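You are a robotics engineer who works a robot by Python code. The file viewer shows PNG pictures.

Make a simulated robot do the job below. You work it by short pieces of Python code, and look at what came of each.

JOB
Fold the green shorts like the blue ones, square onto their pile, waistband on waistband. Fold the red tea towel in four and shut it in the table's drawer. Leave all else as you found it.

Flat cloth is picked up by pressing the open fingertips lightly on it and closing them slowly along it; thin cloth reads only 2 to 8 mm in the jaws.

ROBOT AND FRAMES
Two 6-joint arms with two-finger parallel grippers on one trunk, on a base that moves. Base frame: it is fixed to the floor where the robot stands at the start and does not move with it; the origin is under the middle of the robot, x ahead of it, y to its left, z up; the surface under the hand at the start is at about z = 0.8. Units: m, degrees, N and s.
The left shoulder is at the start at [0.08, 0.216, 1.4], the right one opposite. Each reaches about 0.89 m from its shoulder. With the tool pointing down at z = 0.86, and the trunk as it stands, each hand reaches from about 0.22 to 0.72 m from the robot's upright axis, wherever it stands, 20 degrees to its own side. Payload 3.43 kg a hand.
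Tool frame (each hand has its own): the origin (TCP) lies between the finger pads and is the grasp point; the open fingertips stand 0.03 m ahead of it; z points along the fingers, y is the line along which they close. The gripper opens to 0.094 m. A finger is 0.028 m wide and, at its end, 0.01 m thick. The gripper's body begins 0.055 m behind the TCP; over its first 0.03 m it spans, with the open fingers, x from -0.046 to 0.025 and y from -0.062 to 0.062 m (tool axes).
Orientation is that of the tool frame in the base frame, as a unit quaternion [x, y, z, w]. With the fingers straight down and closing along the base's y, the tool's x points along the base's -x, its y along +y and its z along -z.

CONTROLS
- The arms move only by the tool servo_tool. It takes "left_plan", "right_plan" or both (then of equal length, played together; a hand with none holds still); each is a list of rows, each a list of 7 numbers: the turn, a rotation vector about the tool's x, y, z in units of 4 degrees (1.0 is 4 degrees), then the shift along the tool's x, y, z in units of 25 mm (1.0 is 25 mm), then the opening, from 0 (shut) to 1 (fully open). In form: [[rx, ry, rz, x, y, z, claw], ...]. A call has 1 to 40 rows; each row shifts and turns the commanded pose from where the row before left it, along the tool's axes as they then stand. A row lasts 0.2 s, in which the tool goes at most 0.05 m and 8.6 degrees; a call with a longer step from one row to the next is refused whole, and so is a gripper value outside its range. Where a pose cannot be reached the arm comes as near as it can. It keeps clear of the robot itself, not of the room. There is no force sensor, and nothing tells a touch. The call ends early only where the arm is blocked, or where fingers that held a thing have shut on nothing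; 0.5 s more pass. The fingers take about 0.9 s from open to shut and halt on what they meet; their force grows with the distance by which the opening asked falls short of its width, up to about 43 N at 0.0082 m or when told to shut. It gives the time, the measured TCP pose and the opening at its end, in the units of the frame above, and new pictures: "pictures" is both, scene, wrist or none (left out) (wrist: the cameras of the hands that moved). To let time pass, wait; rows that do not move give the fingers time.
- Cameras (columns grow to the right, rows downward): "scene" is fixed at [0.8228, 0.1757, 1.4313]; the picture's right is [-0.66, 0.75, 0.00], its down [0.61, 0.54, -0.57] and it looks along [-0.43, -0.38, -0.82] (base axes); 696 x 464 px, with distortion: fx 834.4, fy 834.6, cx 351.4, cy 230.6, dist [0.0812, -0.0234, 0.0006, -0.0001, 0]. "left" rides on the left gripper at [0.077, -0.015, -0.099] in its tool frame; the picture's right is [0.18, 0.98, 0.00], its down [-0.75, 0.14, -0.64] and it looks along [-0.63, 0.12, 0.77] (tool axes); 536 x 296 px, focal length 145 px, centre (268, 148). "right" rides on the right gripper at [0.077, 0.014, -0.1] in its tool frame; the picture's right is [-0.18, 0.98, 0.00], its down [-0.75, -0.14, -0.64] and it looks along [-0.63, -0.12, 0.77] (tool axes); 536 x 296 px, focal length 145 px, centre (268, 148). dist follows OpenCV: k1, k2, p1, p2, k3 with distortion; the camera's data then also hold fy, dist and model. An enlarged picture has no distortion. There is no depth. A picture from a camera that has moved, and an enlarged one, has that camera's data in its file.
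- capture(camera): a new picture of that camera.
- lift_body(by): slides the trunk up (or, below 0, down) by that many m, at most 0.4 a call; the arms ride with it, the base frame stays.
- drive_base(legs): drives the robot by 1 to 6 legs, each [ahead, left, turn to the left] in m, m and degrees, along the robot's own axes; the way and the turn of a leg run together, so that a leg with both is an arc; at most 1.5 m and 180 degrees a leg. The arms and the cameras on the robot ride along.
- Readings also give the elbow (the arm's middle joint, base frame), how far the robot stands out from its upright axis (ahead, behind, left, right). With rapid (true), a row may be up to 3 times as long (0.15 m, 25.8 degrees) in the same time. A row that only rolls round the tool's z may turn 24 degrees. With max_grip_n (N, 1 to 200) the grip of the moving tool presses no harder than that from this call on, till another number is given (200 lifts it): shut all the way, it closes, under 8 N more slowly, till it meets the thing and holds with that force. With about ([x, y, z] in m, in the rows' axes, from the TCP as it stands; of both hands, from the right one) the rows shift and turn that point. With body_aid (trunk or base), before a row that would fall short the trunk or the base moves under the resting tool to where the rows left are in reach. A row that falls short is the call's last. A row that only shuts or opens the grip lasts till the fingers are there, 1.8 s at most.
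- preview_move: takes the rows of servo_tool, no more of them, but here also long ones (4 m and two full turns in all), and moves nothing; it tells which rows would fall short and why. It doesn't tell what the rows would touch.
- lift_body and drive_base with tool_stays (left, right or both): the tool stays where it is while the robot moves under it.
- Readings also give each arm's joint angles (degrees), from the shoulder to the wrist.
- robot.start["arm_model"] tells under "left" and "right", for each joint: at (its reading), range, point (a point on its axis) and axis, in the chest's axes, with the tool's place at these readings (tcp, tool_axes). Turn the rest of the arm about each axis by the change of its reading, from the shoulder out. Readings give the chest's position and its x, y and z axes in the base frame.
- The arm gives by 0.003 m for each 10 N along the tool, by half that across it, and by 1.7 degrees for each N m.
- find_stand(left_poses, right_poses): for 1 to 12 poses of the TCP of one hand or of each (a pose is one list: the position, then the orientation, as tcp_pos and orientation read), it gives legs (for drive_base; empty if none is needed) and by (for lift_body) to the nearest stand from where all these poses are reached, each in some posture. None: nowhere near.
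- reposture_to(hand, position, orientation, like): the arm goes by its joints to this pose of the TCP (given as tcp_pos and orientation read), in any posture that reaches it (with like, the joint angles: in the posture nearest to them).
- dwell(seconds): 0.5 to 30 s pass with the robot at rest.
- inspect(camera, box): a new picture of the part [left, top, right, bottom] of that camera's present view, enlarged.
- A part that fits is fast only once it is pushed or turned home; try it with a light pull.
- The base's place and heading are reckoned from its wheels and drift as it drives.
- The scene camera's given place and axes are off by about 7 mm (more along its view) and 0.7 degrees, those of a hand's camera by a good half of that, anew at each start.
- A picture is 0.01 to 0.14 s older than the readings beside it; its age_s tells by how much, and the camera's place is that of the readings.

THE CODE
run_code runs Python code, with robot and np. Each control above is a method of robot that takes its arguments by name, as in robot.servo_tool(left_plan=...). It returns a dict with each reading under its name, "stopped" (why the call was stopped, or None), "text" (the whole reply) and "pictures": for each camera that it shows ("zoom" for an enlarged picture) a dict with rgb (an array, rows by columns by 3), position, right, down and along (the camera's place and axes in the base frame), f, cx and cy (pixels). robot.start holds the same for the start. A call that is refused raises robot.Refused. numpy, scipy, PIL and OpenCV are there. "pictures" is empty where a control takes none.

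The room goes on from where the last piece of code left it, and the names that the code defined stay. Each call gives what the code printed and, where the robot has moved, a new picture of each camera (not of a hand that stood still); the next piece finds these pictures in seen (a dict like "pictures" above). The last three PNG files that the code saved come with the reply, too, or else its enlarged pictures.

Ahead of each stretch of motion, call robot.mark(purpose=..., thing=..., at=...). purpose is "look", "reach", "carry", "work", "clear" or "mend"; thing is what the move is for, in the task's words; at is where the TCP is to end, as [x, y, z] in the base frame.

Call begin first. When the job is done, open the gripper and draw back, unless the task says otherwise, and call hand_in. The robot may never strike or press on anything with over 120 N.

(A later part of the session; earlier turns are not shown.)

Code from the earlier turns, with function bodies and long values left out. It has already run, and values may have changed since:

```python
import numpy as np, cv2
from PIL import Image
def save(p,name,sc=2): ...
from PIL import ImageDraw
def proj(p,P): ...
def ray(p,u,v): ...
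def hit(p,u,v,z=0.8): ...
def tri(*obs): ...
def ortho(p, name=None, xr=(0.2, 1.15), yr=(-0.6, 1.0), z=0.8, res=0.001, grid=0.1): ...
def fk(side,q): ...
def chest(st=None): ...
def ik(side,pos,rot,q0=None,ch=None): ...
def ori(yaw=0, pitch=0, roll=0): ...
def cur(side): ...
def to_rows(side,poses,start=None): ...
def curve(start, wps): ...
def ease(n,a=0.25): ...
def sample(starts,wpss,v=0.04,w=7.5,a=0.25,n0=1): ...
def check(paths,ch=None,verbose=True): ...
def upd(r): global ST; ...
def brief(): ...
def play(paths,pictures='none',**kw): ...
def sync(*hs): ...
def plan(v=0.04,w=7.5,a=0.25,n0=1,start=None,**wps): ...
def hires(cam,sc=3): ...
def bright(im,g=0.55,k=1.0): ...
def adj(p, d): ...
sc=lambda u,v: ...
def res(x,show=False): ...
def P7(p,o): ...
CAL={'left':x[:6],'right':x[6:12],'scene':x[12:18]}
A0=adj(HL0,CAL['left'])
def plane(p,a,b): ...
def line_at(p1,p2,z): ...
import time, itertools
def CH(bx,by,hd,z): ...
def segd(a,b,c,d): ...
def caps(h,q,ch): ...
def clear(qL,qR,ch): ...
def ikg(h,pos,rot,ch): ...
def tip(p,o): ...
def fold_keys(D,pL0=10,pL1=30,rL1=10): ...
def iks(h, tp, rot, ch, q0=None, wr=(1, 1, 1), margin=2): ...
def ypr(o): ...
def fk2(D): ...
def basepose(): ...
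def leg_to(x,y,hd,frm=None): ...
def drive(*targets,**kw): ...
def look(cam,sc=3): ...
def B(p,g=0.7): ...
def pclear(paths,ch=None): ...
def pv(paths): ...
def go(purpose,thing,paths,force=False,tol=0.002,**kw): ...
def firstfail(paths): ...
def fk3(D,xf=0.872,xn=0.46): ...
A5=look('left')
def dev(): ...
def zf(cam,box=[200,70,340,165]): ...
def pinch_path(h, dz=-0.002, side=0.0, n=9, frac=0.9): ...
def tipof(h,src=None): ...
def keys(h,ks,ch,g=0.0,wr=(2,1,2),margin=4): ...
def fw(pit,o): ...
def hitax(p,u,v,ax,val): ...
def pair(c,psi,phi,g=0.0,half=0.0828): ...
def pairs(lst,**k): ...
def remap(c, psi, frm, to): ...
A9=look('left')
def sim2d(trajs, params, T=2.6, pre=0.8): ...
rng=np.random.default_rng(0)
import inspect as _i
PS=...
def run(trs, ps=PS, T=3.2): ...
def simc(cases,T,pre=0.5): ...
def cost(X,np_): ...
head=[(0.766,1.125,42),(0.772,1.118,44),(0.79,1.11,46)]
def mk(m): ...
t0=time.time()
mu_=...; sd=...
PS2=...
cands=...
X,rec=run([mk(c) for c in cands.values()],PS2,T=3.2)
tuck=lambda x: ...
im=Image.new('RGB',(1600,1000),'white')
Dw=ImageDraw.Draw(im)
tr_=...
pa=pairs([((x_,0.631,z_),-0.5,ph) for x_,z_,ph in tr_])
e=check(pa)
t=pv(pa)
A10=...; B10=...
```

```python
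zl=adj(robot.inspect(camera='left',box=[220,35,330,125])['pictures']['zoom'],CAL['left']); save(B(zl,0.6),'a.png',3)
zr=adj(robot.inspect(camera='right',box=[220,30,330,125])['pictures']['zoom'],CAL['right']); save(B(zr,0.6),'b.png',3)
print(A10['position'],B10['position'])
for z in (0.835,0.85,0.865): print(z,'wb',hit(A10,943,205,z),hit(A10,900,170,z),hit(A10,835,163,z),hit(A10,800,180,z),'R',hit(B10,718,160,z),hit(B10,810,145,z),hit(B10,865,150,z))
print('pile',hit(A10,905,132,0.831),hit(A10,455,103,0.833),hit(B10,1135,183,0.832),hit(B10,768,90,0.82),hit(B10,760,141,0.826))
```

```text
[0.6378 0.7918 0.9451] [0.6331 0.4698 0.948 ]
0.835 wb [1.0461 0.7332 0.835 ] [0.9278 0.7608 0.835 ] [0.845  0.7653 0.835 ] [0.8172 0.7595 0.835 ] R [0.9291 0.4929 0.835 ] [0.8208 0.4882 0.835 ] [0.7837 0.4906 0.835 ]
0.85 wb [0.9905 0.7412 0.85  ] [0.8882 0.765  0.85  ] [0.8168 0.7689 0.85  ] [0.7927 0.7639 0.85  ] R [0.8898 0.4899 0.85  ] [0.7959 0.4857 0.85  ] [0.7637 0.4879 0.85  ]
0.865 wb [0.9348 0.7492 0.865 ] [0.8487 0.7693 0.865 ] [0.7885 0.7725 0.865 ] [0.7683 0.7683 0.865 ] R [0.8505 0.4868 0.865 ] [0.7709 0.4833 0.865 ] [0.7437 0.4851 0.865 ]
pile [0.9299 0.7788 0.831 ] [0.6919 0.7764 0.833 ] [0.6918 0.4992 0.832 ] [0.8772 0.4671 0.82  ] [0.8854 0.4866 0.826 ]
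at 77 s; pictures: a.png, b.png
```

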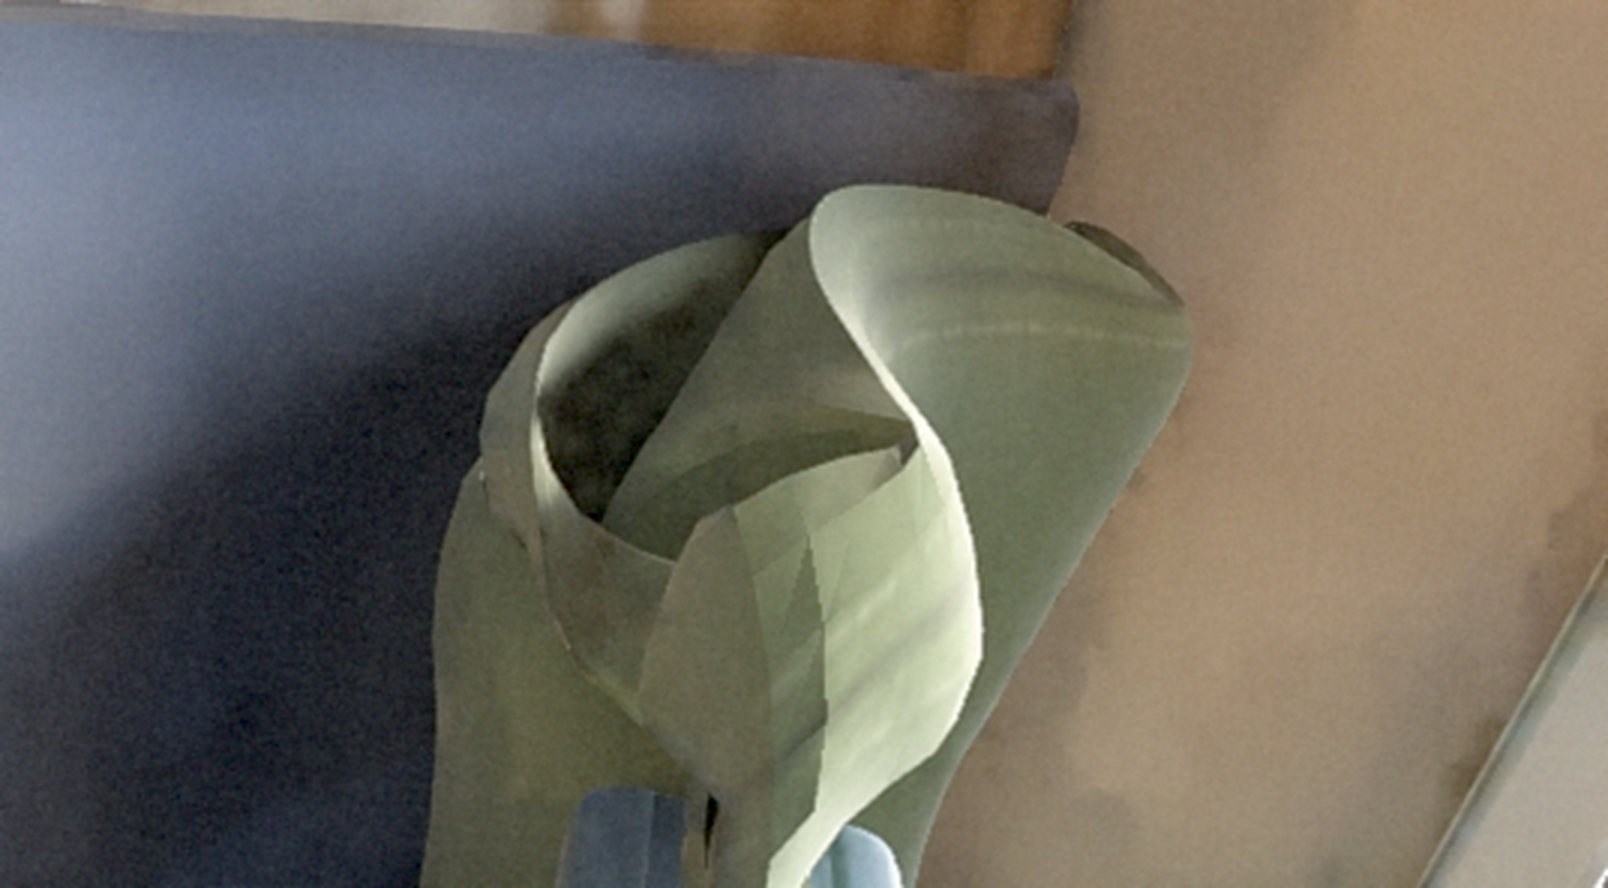

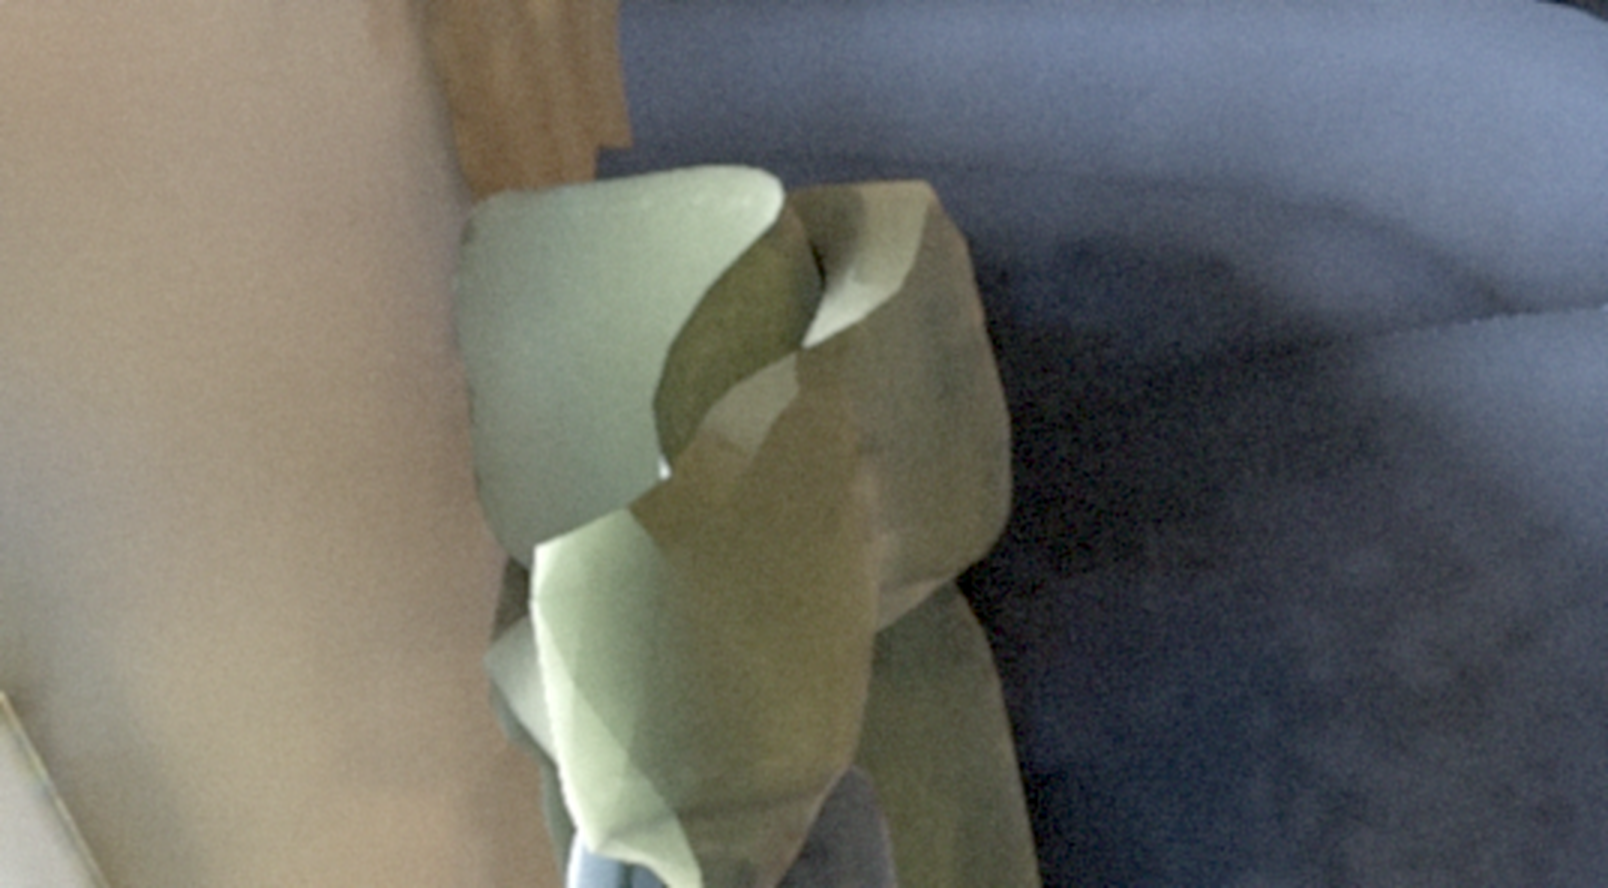

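```python
pa=plan(v=0.012,w=4,a=0.4,**pairs([((0.728,0.632,0.862),-0.5,55)]))
r=go('carry','green shorts',pa); dev()
if r:
    zl=adj(robot.inspect(camera='left',box=[200,25,340,135])['pictures']['zoom'],CAL['left']); save(B(zl,0.6),'a.png',3)
    zr=adj(robot.inspect(camera='right',box=[200,20,340,135])['pictures']['zoom'],CAL['right']); save(B(zr,0.6),'b.png',3)
```

```text
left 4 rows err 0.0000 at 3 qmin [   8.    4.   83.   29.  -38. -126.] qmax [   8.    6.   84.   29.  -37. -125.] elbow zmin 1.051 dq 1.0
right 4 rows err 0.0000 at 2 qmin [-44.  20.  61. -55. -58. -14.] qmax [-43.  21.  63. -54. -58. -13.] elbow zmin 1.082 dq 1.0
clearance min 0.059 at 3
preview: every row is in reach
left [0.7054, 0.7127, 0.879] [0.632, 0.623, 0.324, 0.328] w 0.0088 cmd [0.7041 0.715  0.8792] q [8.1, 3.8, 0.0, 83.3, 28.9, -37.6, -126.2]
right [0.7029, 0.5479, 0.8786] [-0.623, 0.632, -0.327, 0.325] w 0.0085 cmd [0.7027 0.5494 0.8792] q [-44.0, 19.8, 0.0, 61.6, -53.9, -58.2, -12.6]
base [0.1544, 0.3539, 12.4] chest [0.1532, 0.3557, 1.4095] out [0.65, 0.41, 0.36, 0.32] t 78.1
left meas-cmd mm [ 1.3 -2.3 -0.2] rot [ 0.   0.1 -0.3] w 0.0088
right meas-cmd mm [ 0.2 -1.5 -0.6] rot [ 0.2  0.1 -0.2] w 0.0085
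at 78 s; pictures: scene, right, left, a.png, b.png
```

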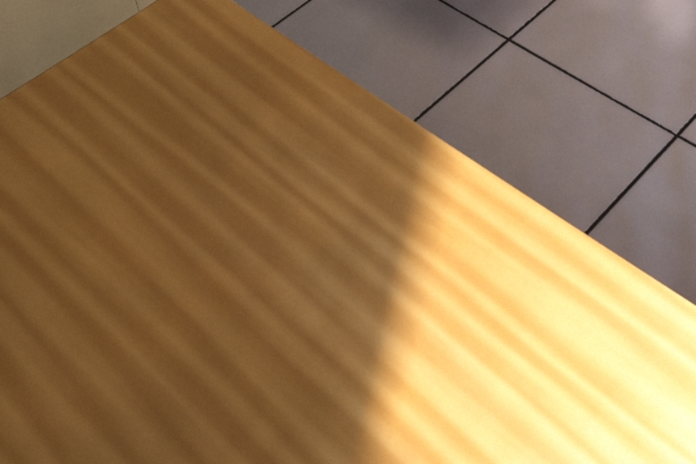

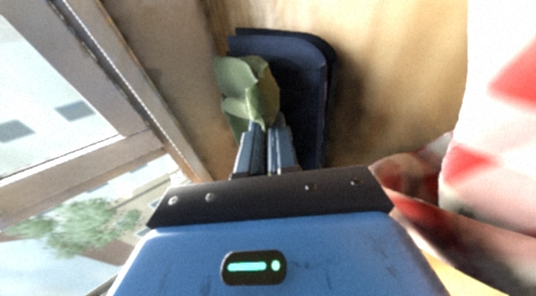

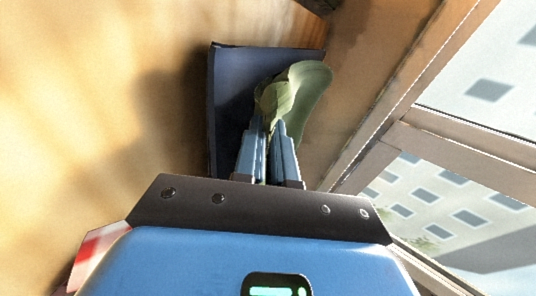

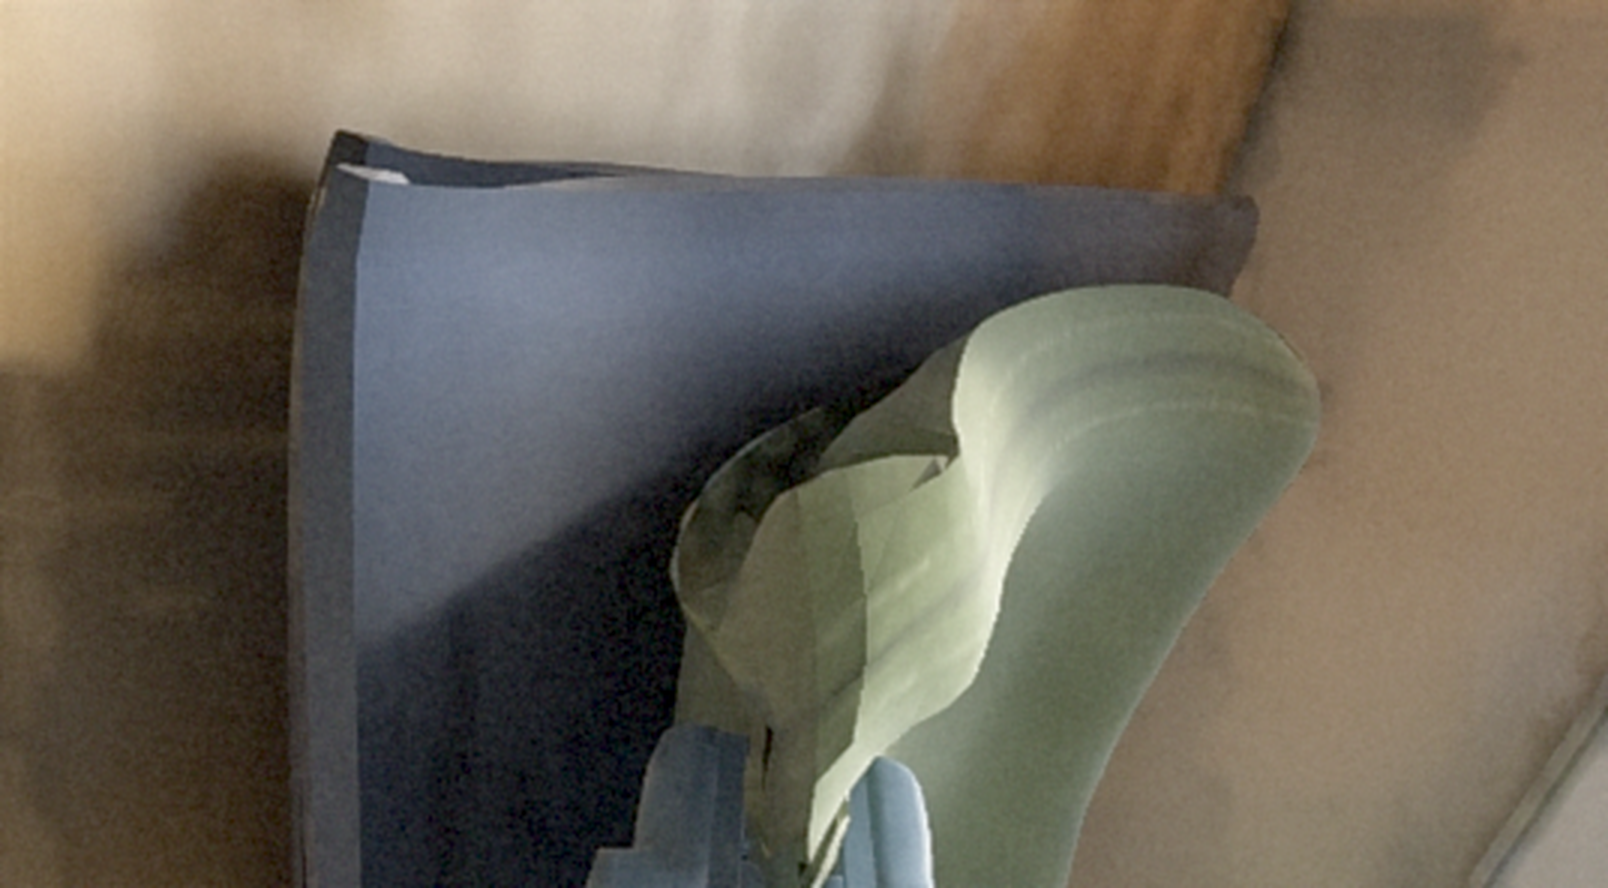

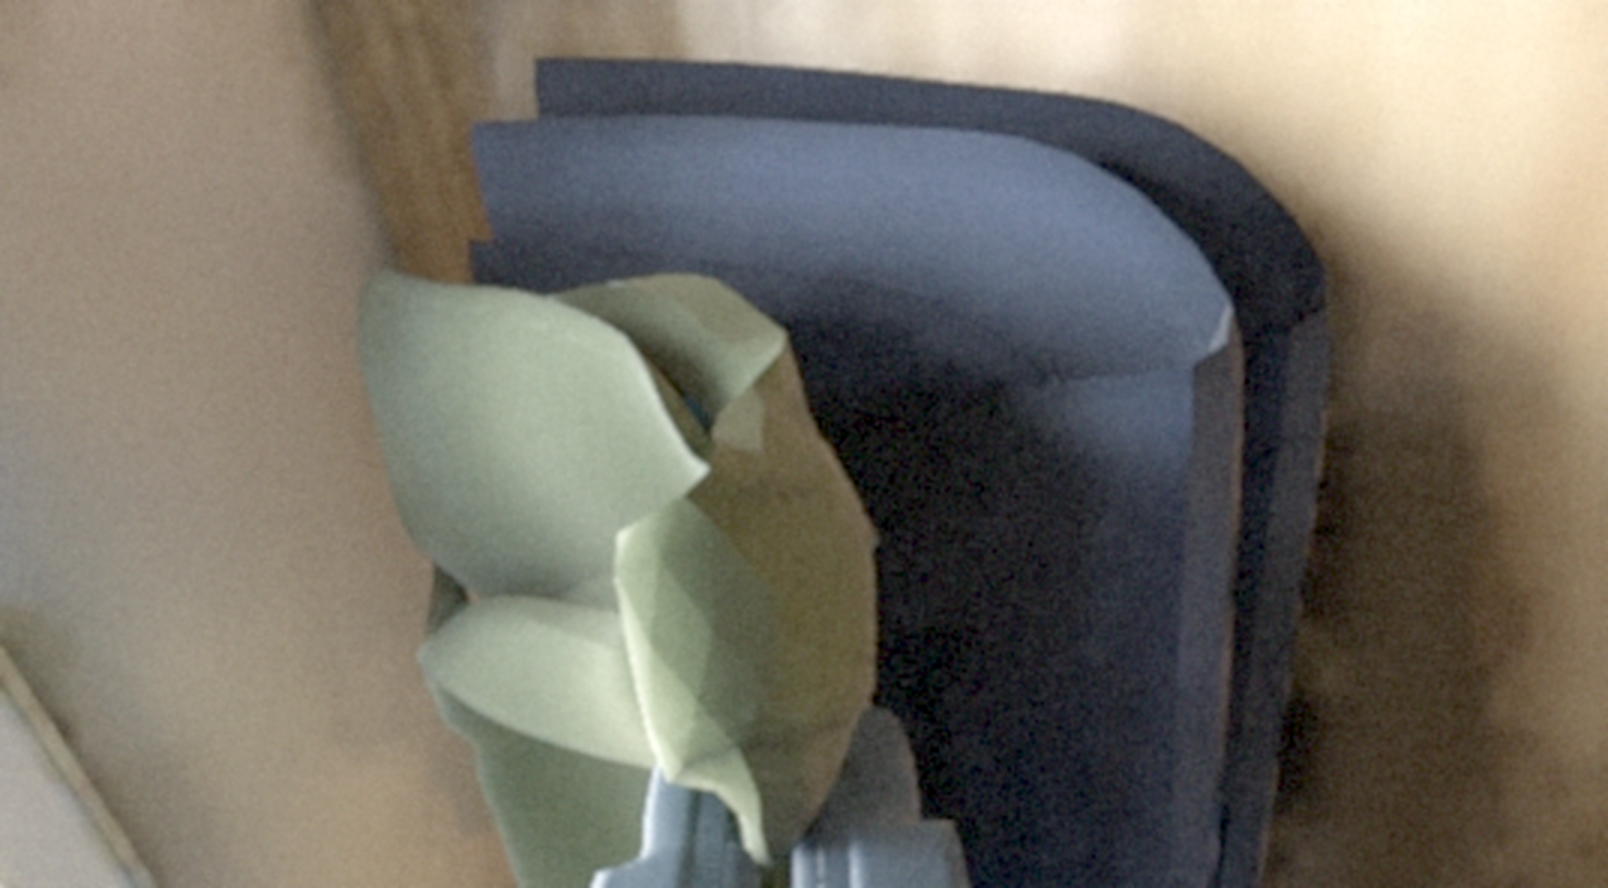

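```python
print(zl['position'],zr['position'])
for y in (0.76,0.75,0.74,0.73): print(y,hitax(zl,1322/3,405/3,1,y),hitax(A10,943,205,1,y),'| edge',hitax(zl,1150/3,285/3,1,y))
for y in (0.485,0.495,0.505): print(y,hitax(zr,360/3,320/3,1,y),hitax(zr,378/3,272/3,1,y),hitax(B10,718,175,1,y))
for u,v in [(1322,405),(1230,560),(1130,720),(1075,860)]:
    print([hitax(zl,u/3,v/3,0,x_).round(3) for x_ in (0.82,0.86,0.90)])
for u,v in [(360,320),(400,510),(420,655),(480,760),(520,880)]:
    print([hitax(zr,u/3,v/3,0,x_).round(3) for x_ in (0.82,0.86,0.90)])
print('pile FL',hit(zl,1255/3,200/3,0.831),hitax(zl,1255/3,200/3,0,0.965))
```

```text
[0.6179 0.7925 0.9227] [0.6119 0.4713 0.9261]
0.76 [0.8354 0.76   0.8799] [0.8594 0.76   0.8853] | edge [0.914  0.76   0.8187]
0.75 [0.9023 0.75   0.8668] [0.929  0.75   0.8666] | edge [1.0051 0.75   0.7867]
0.74 [0.9692 0.74   0.8536] [0.9986 0.74   0.8478] | edge [1.0961 0.74   0.7548]
0.73 [1.036  0.73   0.8404] [1.0682 0.73   0.8291] | edge [1.1871 0.73   0.7228]
0.485 [0.7805 0.485  0.8812] [0.8584 0.485  0.8541] [0.7808 0.485  0.8929]
0.495 [0.9039 0.495  0.8484] [1.0387 0.495  0.8015] [0.8781 0.495  0.8565]
0.505 [1.0273 0.505  0.8155] [1.219  0.505  0.7488] [0.9755 0.505  0.8202]
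[array([0.82 , 0.762, 0.883]), array([0.86 , 0.756, 0.875]), array([0.9  , 0.75 , 0.867])]
[array([0.82 , 0.738, 0.879]), array([0.86 , 0.727, 0.871]), array([0.9  , 0.716, 0.862])]
[array([0.82 , 0.707, 0.874]), array([0.86 , 0.69 , 0.864]), array([0.9  , 0.673, 0.855])]
[array([0.82 , 0.676, 0.874]), array([0.86 , 0.653, 0.865]), array([0.9  , 0.63 , 0.855])]
[array([0.82 , 0.488, 0.871]), array([0.86 , 0.491, 0.86 ]), array([0.9  , 0.495, 0.849])]
[array([0.82 , 0.516, 0.876]), array([0.86 , 0.524, 0.866]), array([0.9  , 0.533, 0.856])]
[array([0.82 , 0.539, 0.882]), array([0.86 , 0.553, 0.874]), array([0.9  , 0.566, 0.865])]
[array([0.82 , 0.562, 0.879]), array([0.86, 0.58, 0.87]), array([0.9  , 0.597, 0.861])]
[array([0.82 , 0.59 , 0.881]), array([0.86 , 0.613, 0.872]), array([0.9  , 0.636, 0.863])]
pile FL [0.9265 0.7789 0.831 ] [0.965  0.7772 0.8196]
at 78 s; pictures: none, as the robot has not moved
```

```python
p0=pair((0.728,0.632,0.864),-0.5,55,g=0.36)
st={h:list(p0[h]) for h in p0}
w=pairs([((0.690,0.632,0.893),-0.5,55)],g=0.36)
w['left']+=keys('left',[((0.66,0.715,0.96),fw(25,ori(-80))),((0.665,0.71,1.02),ori(-55,10))],chest(),g=0.6)
w['right']+=keys('right',[((0.66,0.535,0.96),fw(25,ori(80))),((0.64,0.46,1.0),ori(60,5))],chest(),g=0.6)
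pa=plan(v=0.025,w=7,start=st,**w)
for h in pa: pa[h]=[p0[h]]+pa[h]
r=go('clear','green shorts',pa)
if r:
    A11=look('left'); B11=look('right'); save(B(A11,0.7),'a.png',1); save(B(B11,0.7),'b.png',1)
    ortho(B(A11,0.6),'c.png',xr=(0.4,1.05),yr=(0.3,0.9),z=0.845,res=0.0007,grid=0.05)
```

```text
left [0.66  0.715 0.96 ] [-81   4  25] [  7.  10. 108.   8. -94. -97.] 0.0
  left [0.665 0.71  1.02 ] [-57  17  11] [   9.   20.  107.   15. -111.  -69.] 0.0
  right [0.66  0.535 0.96 ] [ 81   4 -25] [-40.  21.  92. -20. -97. -32.] 0.0
  right [0.64 0.46 1.  ] [61 13 -9] [ -29.   15.  111.   -5. -111.  -21.] 0.0
left 14 rows err 0.0000 at 8 qmin [   7.   -2.   84.    9. -111. -126.] qmax [ 10.  20. 108.  29. -38. -69.] elbow zmin 1.046 dq 10.0
right 14 rows err 0.0000 at 13 qmin [ -48.   15.   62.  -54. -111.  -32.] qmax [-29.  20. 111.  -5. -58. -13.] elbow zmin 1.069 dq 7.0
clearance min 0.056 at 3
preview: every row is in reach
left [0.6553, 0.7128, 1.0488] [0.457, 0.872, 0.016, 0.174] w 0.057 cmd [0.6554 0.714  1.0482] q [8.8, 19.7, 0.0, 107.0, 14.8, -111.1, -69.2]
right [0.633, 0.4551, 1.0292] [-0.501, 0.855, -0.013, 0.133] w 0.057 cmd [0.6327 0.4566 1.0289] q [-29.1, 15.1, 0.0, 111.0, -4.7, -111.3, -21.6]
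base [0.1544, 0.3539, 12.4] chest [0.1529, 0.3558, 1.4095] out [0.62, 0.41, 0.36, 0.32] t 81.9
at 82 s; pictures: scene, right, left, a.png, b.png, c.png
```

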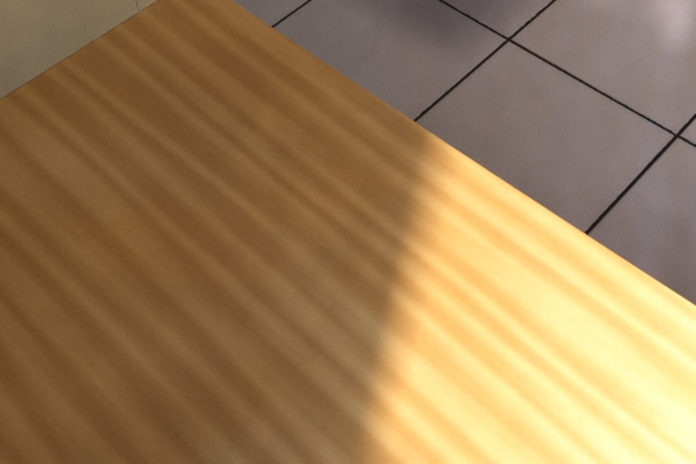

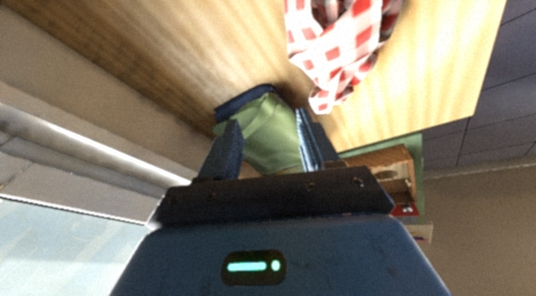

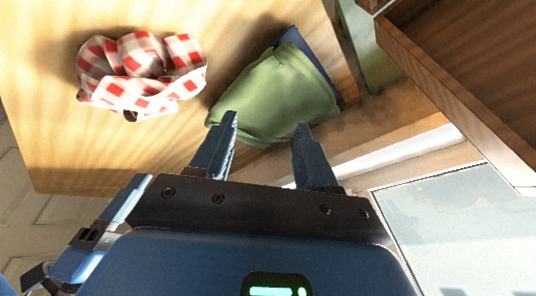

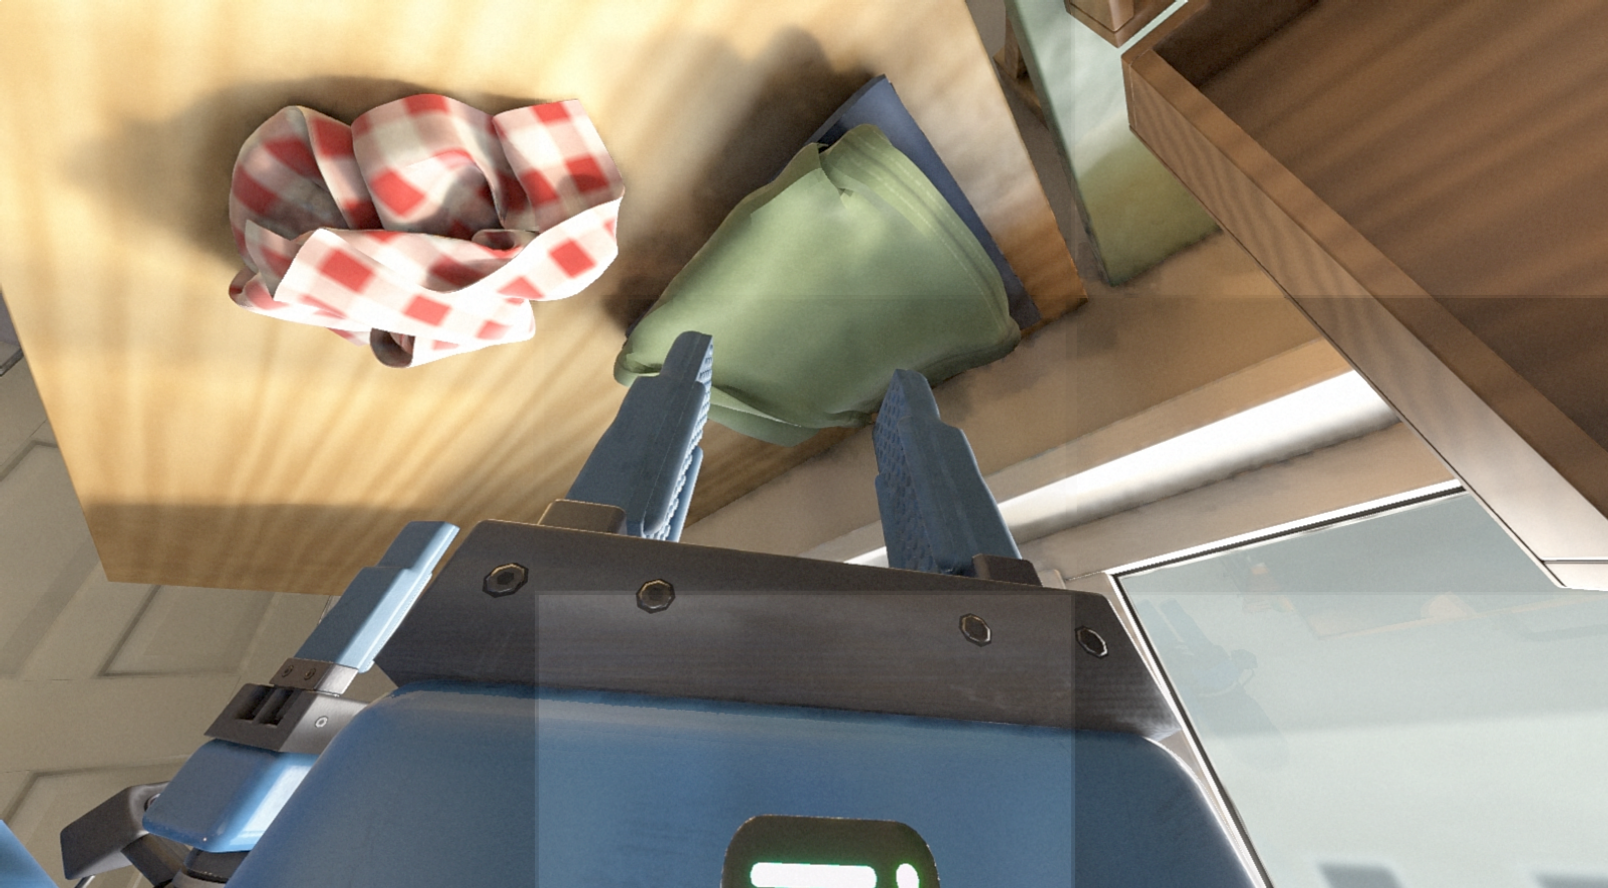

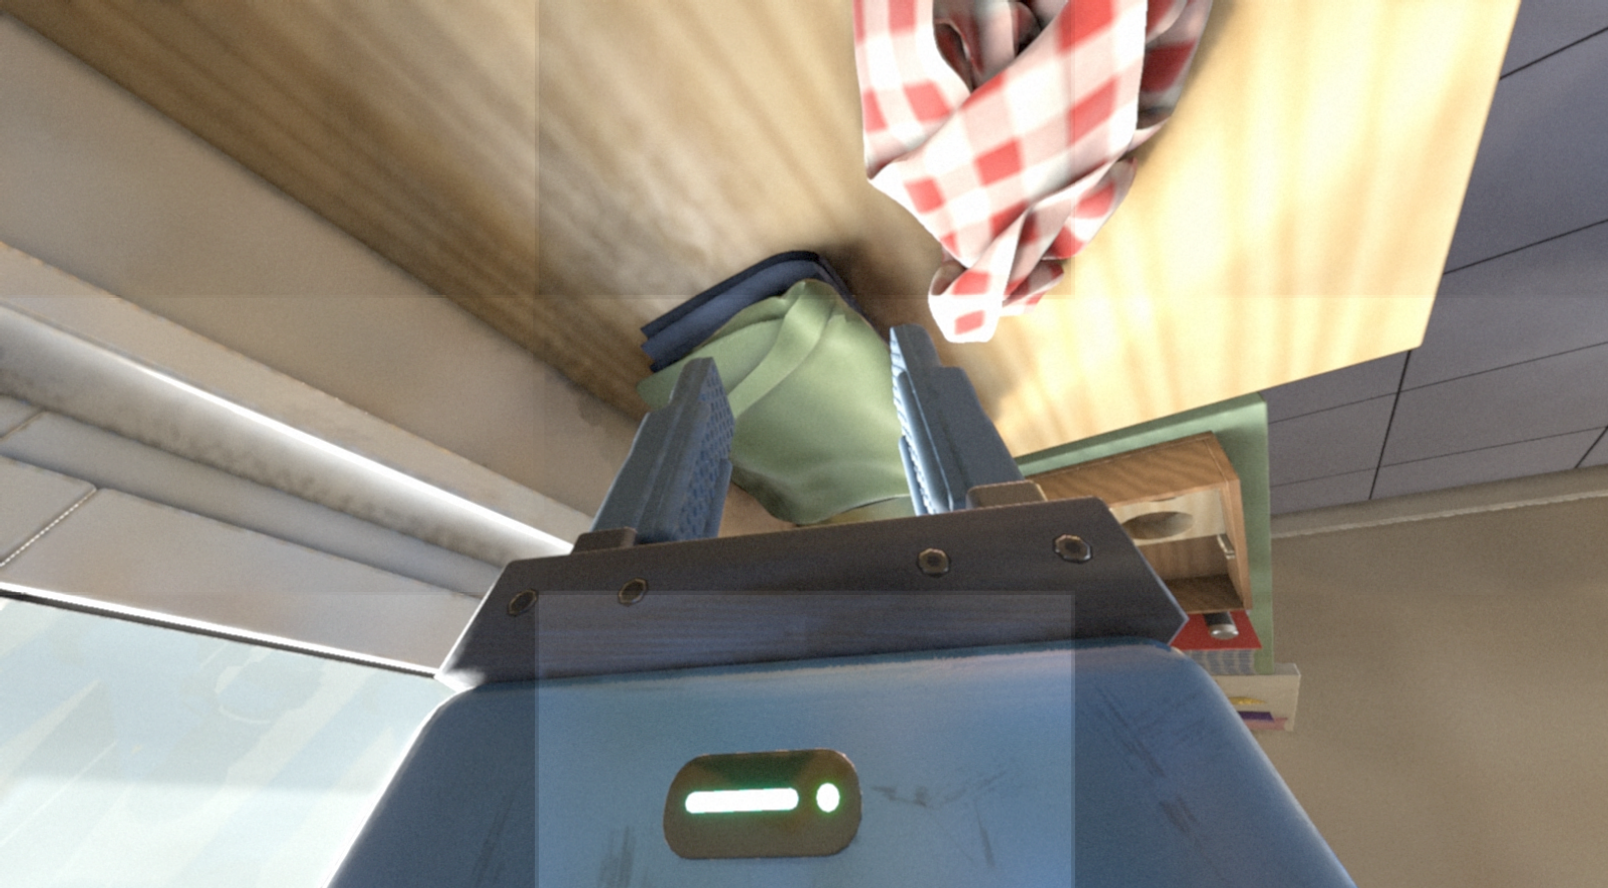

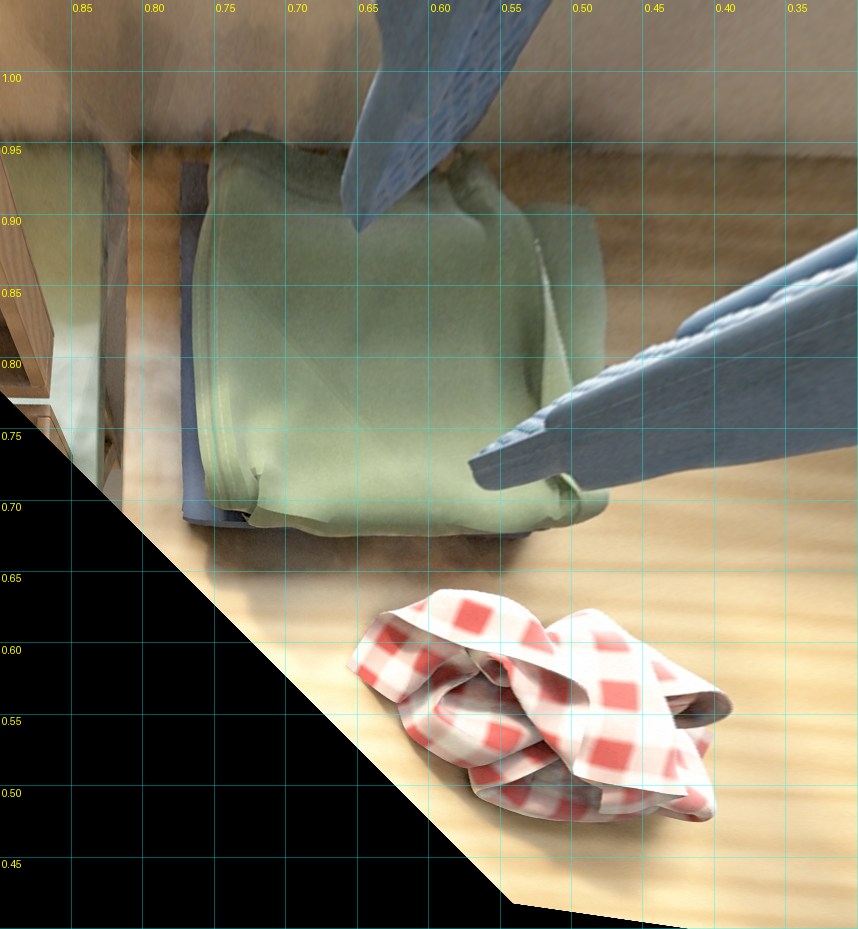

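```python
zl=adj(robot.inspect(camera='left',box=[255,70,355,155])['pictures']['zoom'],CAL['left']); save(B(zl,0.55),'a.png',3)
zr=adj(robot.inspect(camera='right',box=[205,80,315,180])['pictures']['zoom'],CAL['right']); save(B(zr,0.55),'b.png',3)
zt=adj(robot.inspect(camera='left',box=[65,20,220,130])['pictures']['zoom'],CAL['left']); save(zt,'c.png',3)
```

```text
at 82 s; pictures: a.png, b.png, c.png
```

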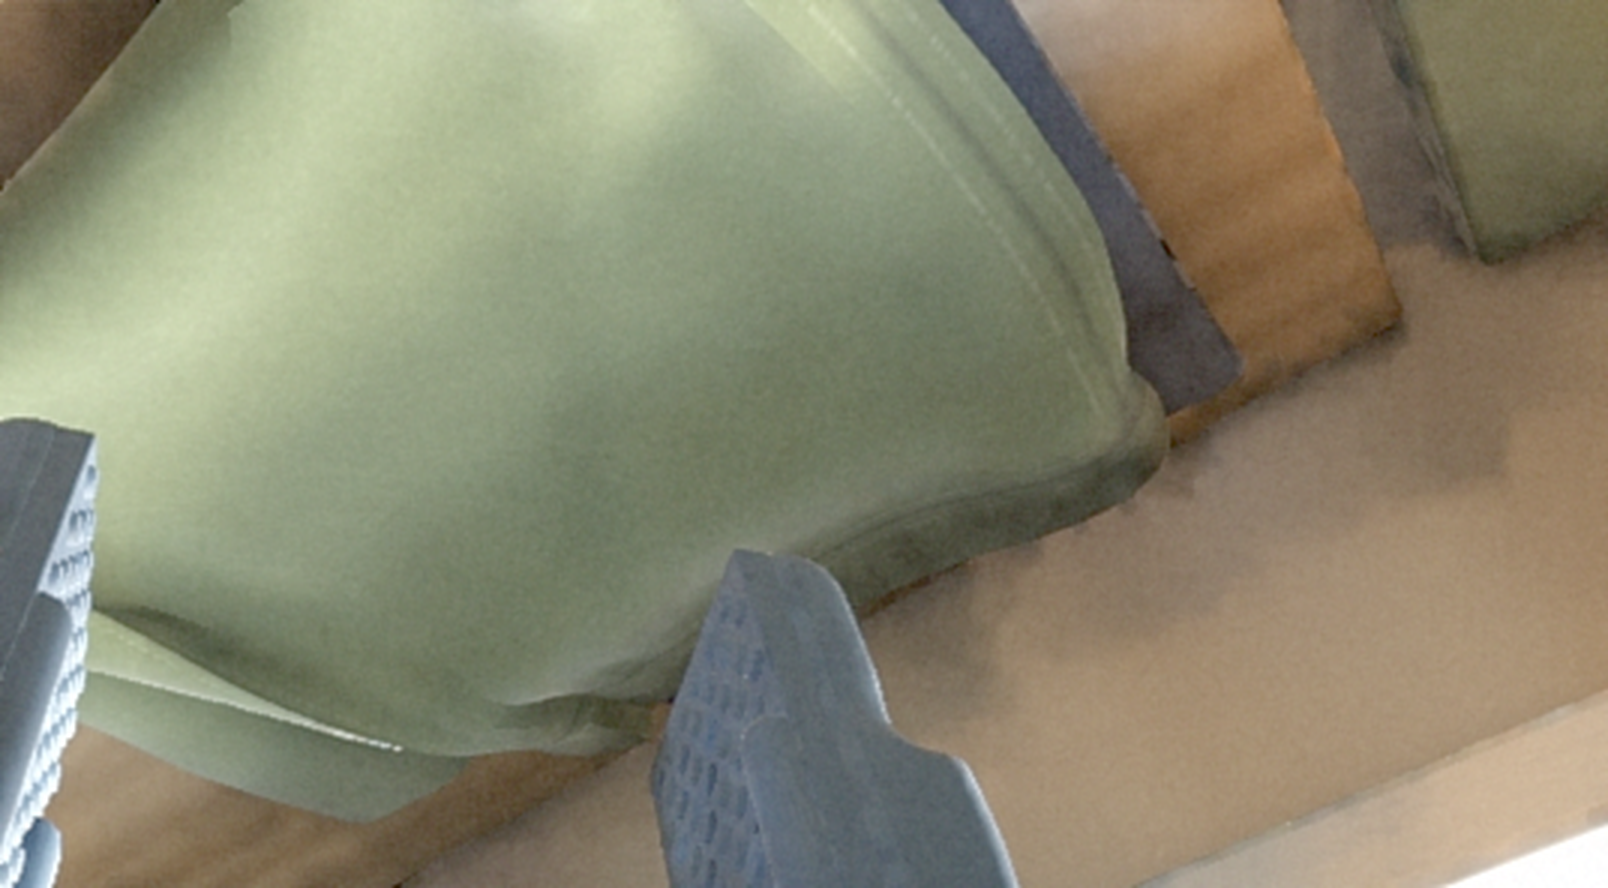

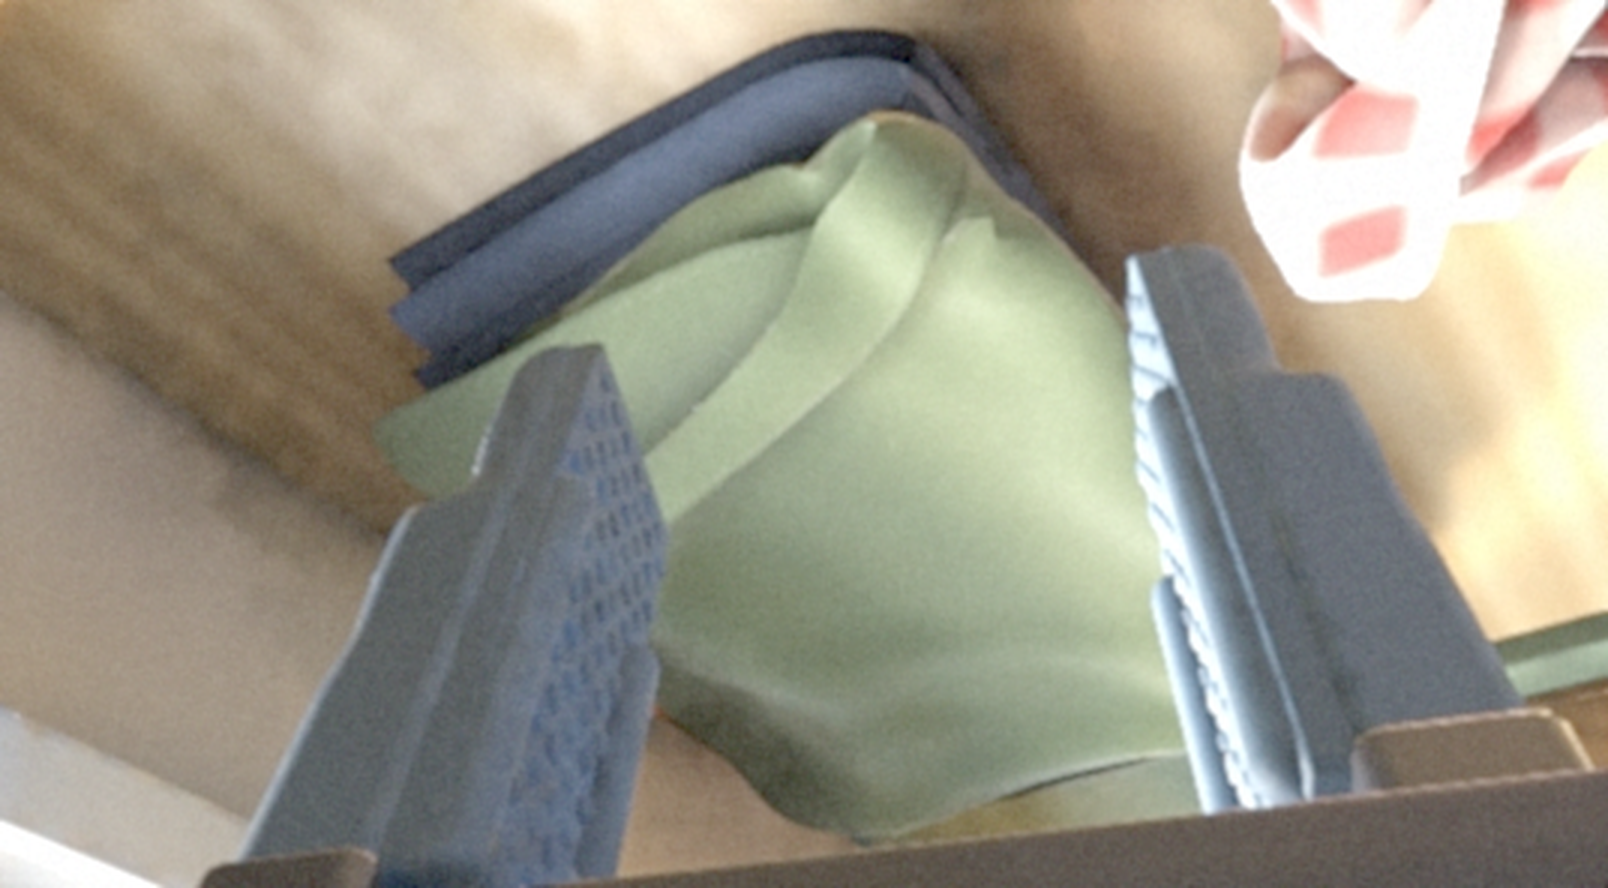

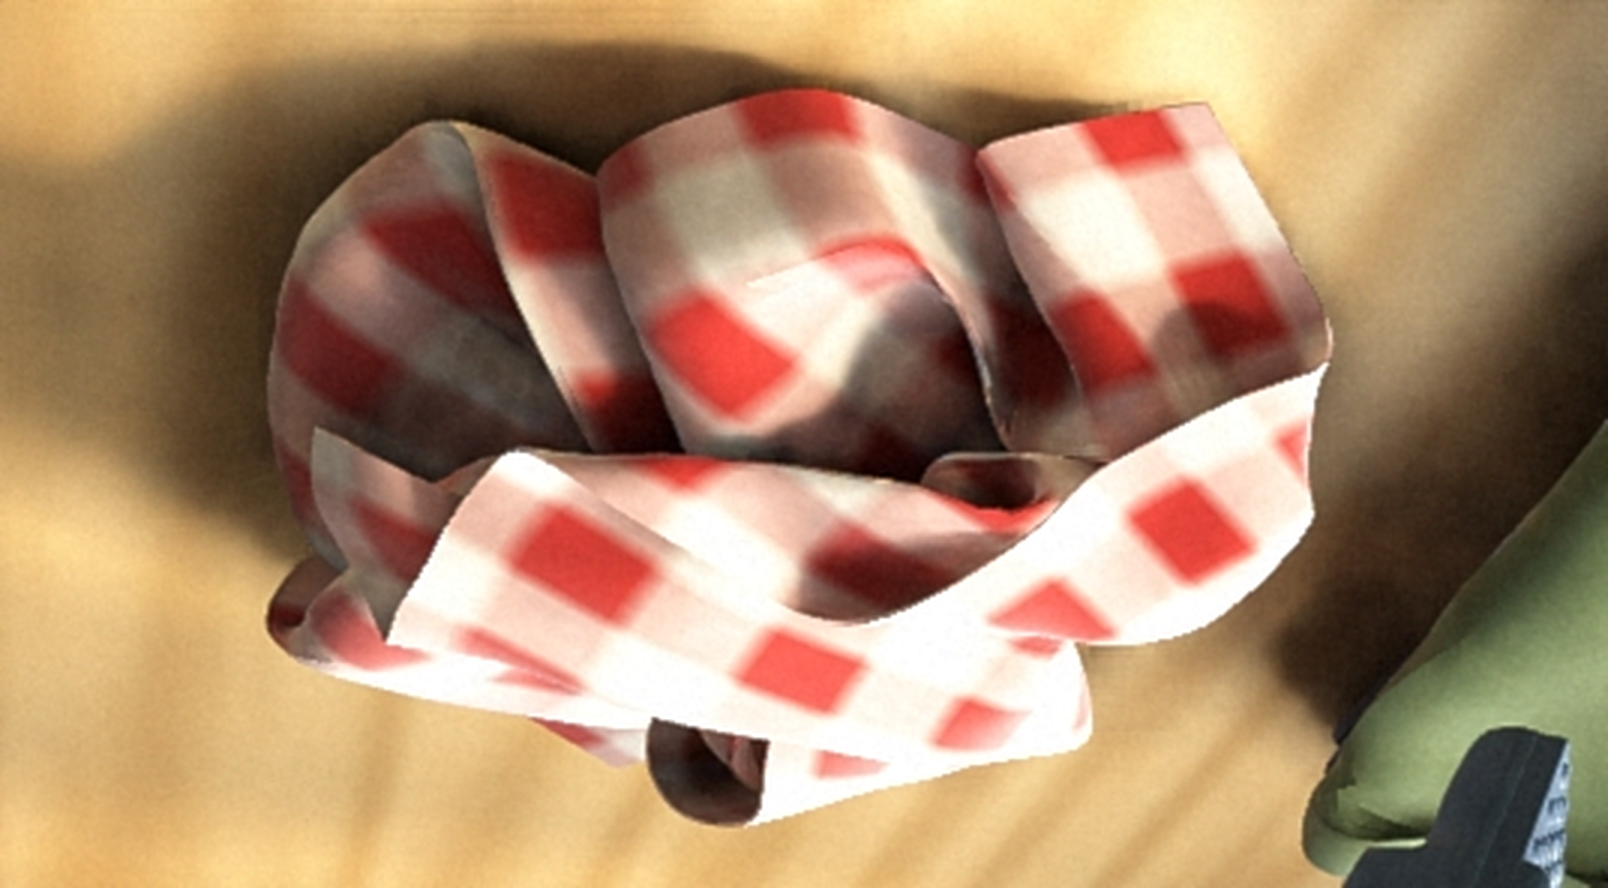

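```python
def crop(p,box,sc_): 
    im=p['rgb'][box[1]:box[3],box[0]:box[2]]; return cv2.resize(im,None,fx=sc_,fy=sc_,interpolation=cv2.INTER_CUBIC)
Image.fromarray(crop(A9,(0,260,420,660),3)).save('a.png')
Image.fromarray(crop(A5,(30,160,660,490),2.5)).save('b.png')
Image.fromarray(crop(A0,(1100,330,1470,610),4)).save('c.png')
```

```text
at 82 s; pictures: a.png, b.png, c.png
```

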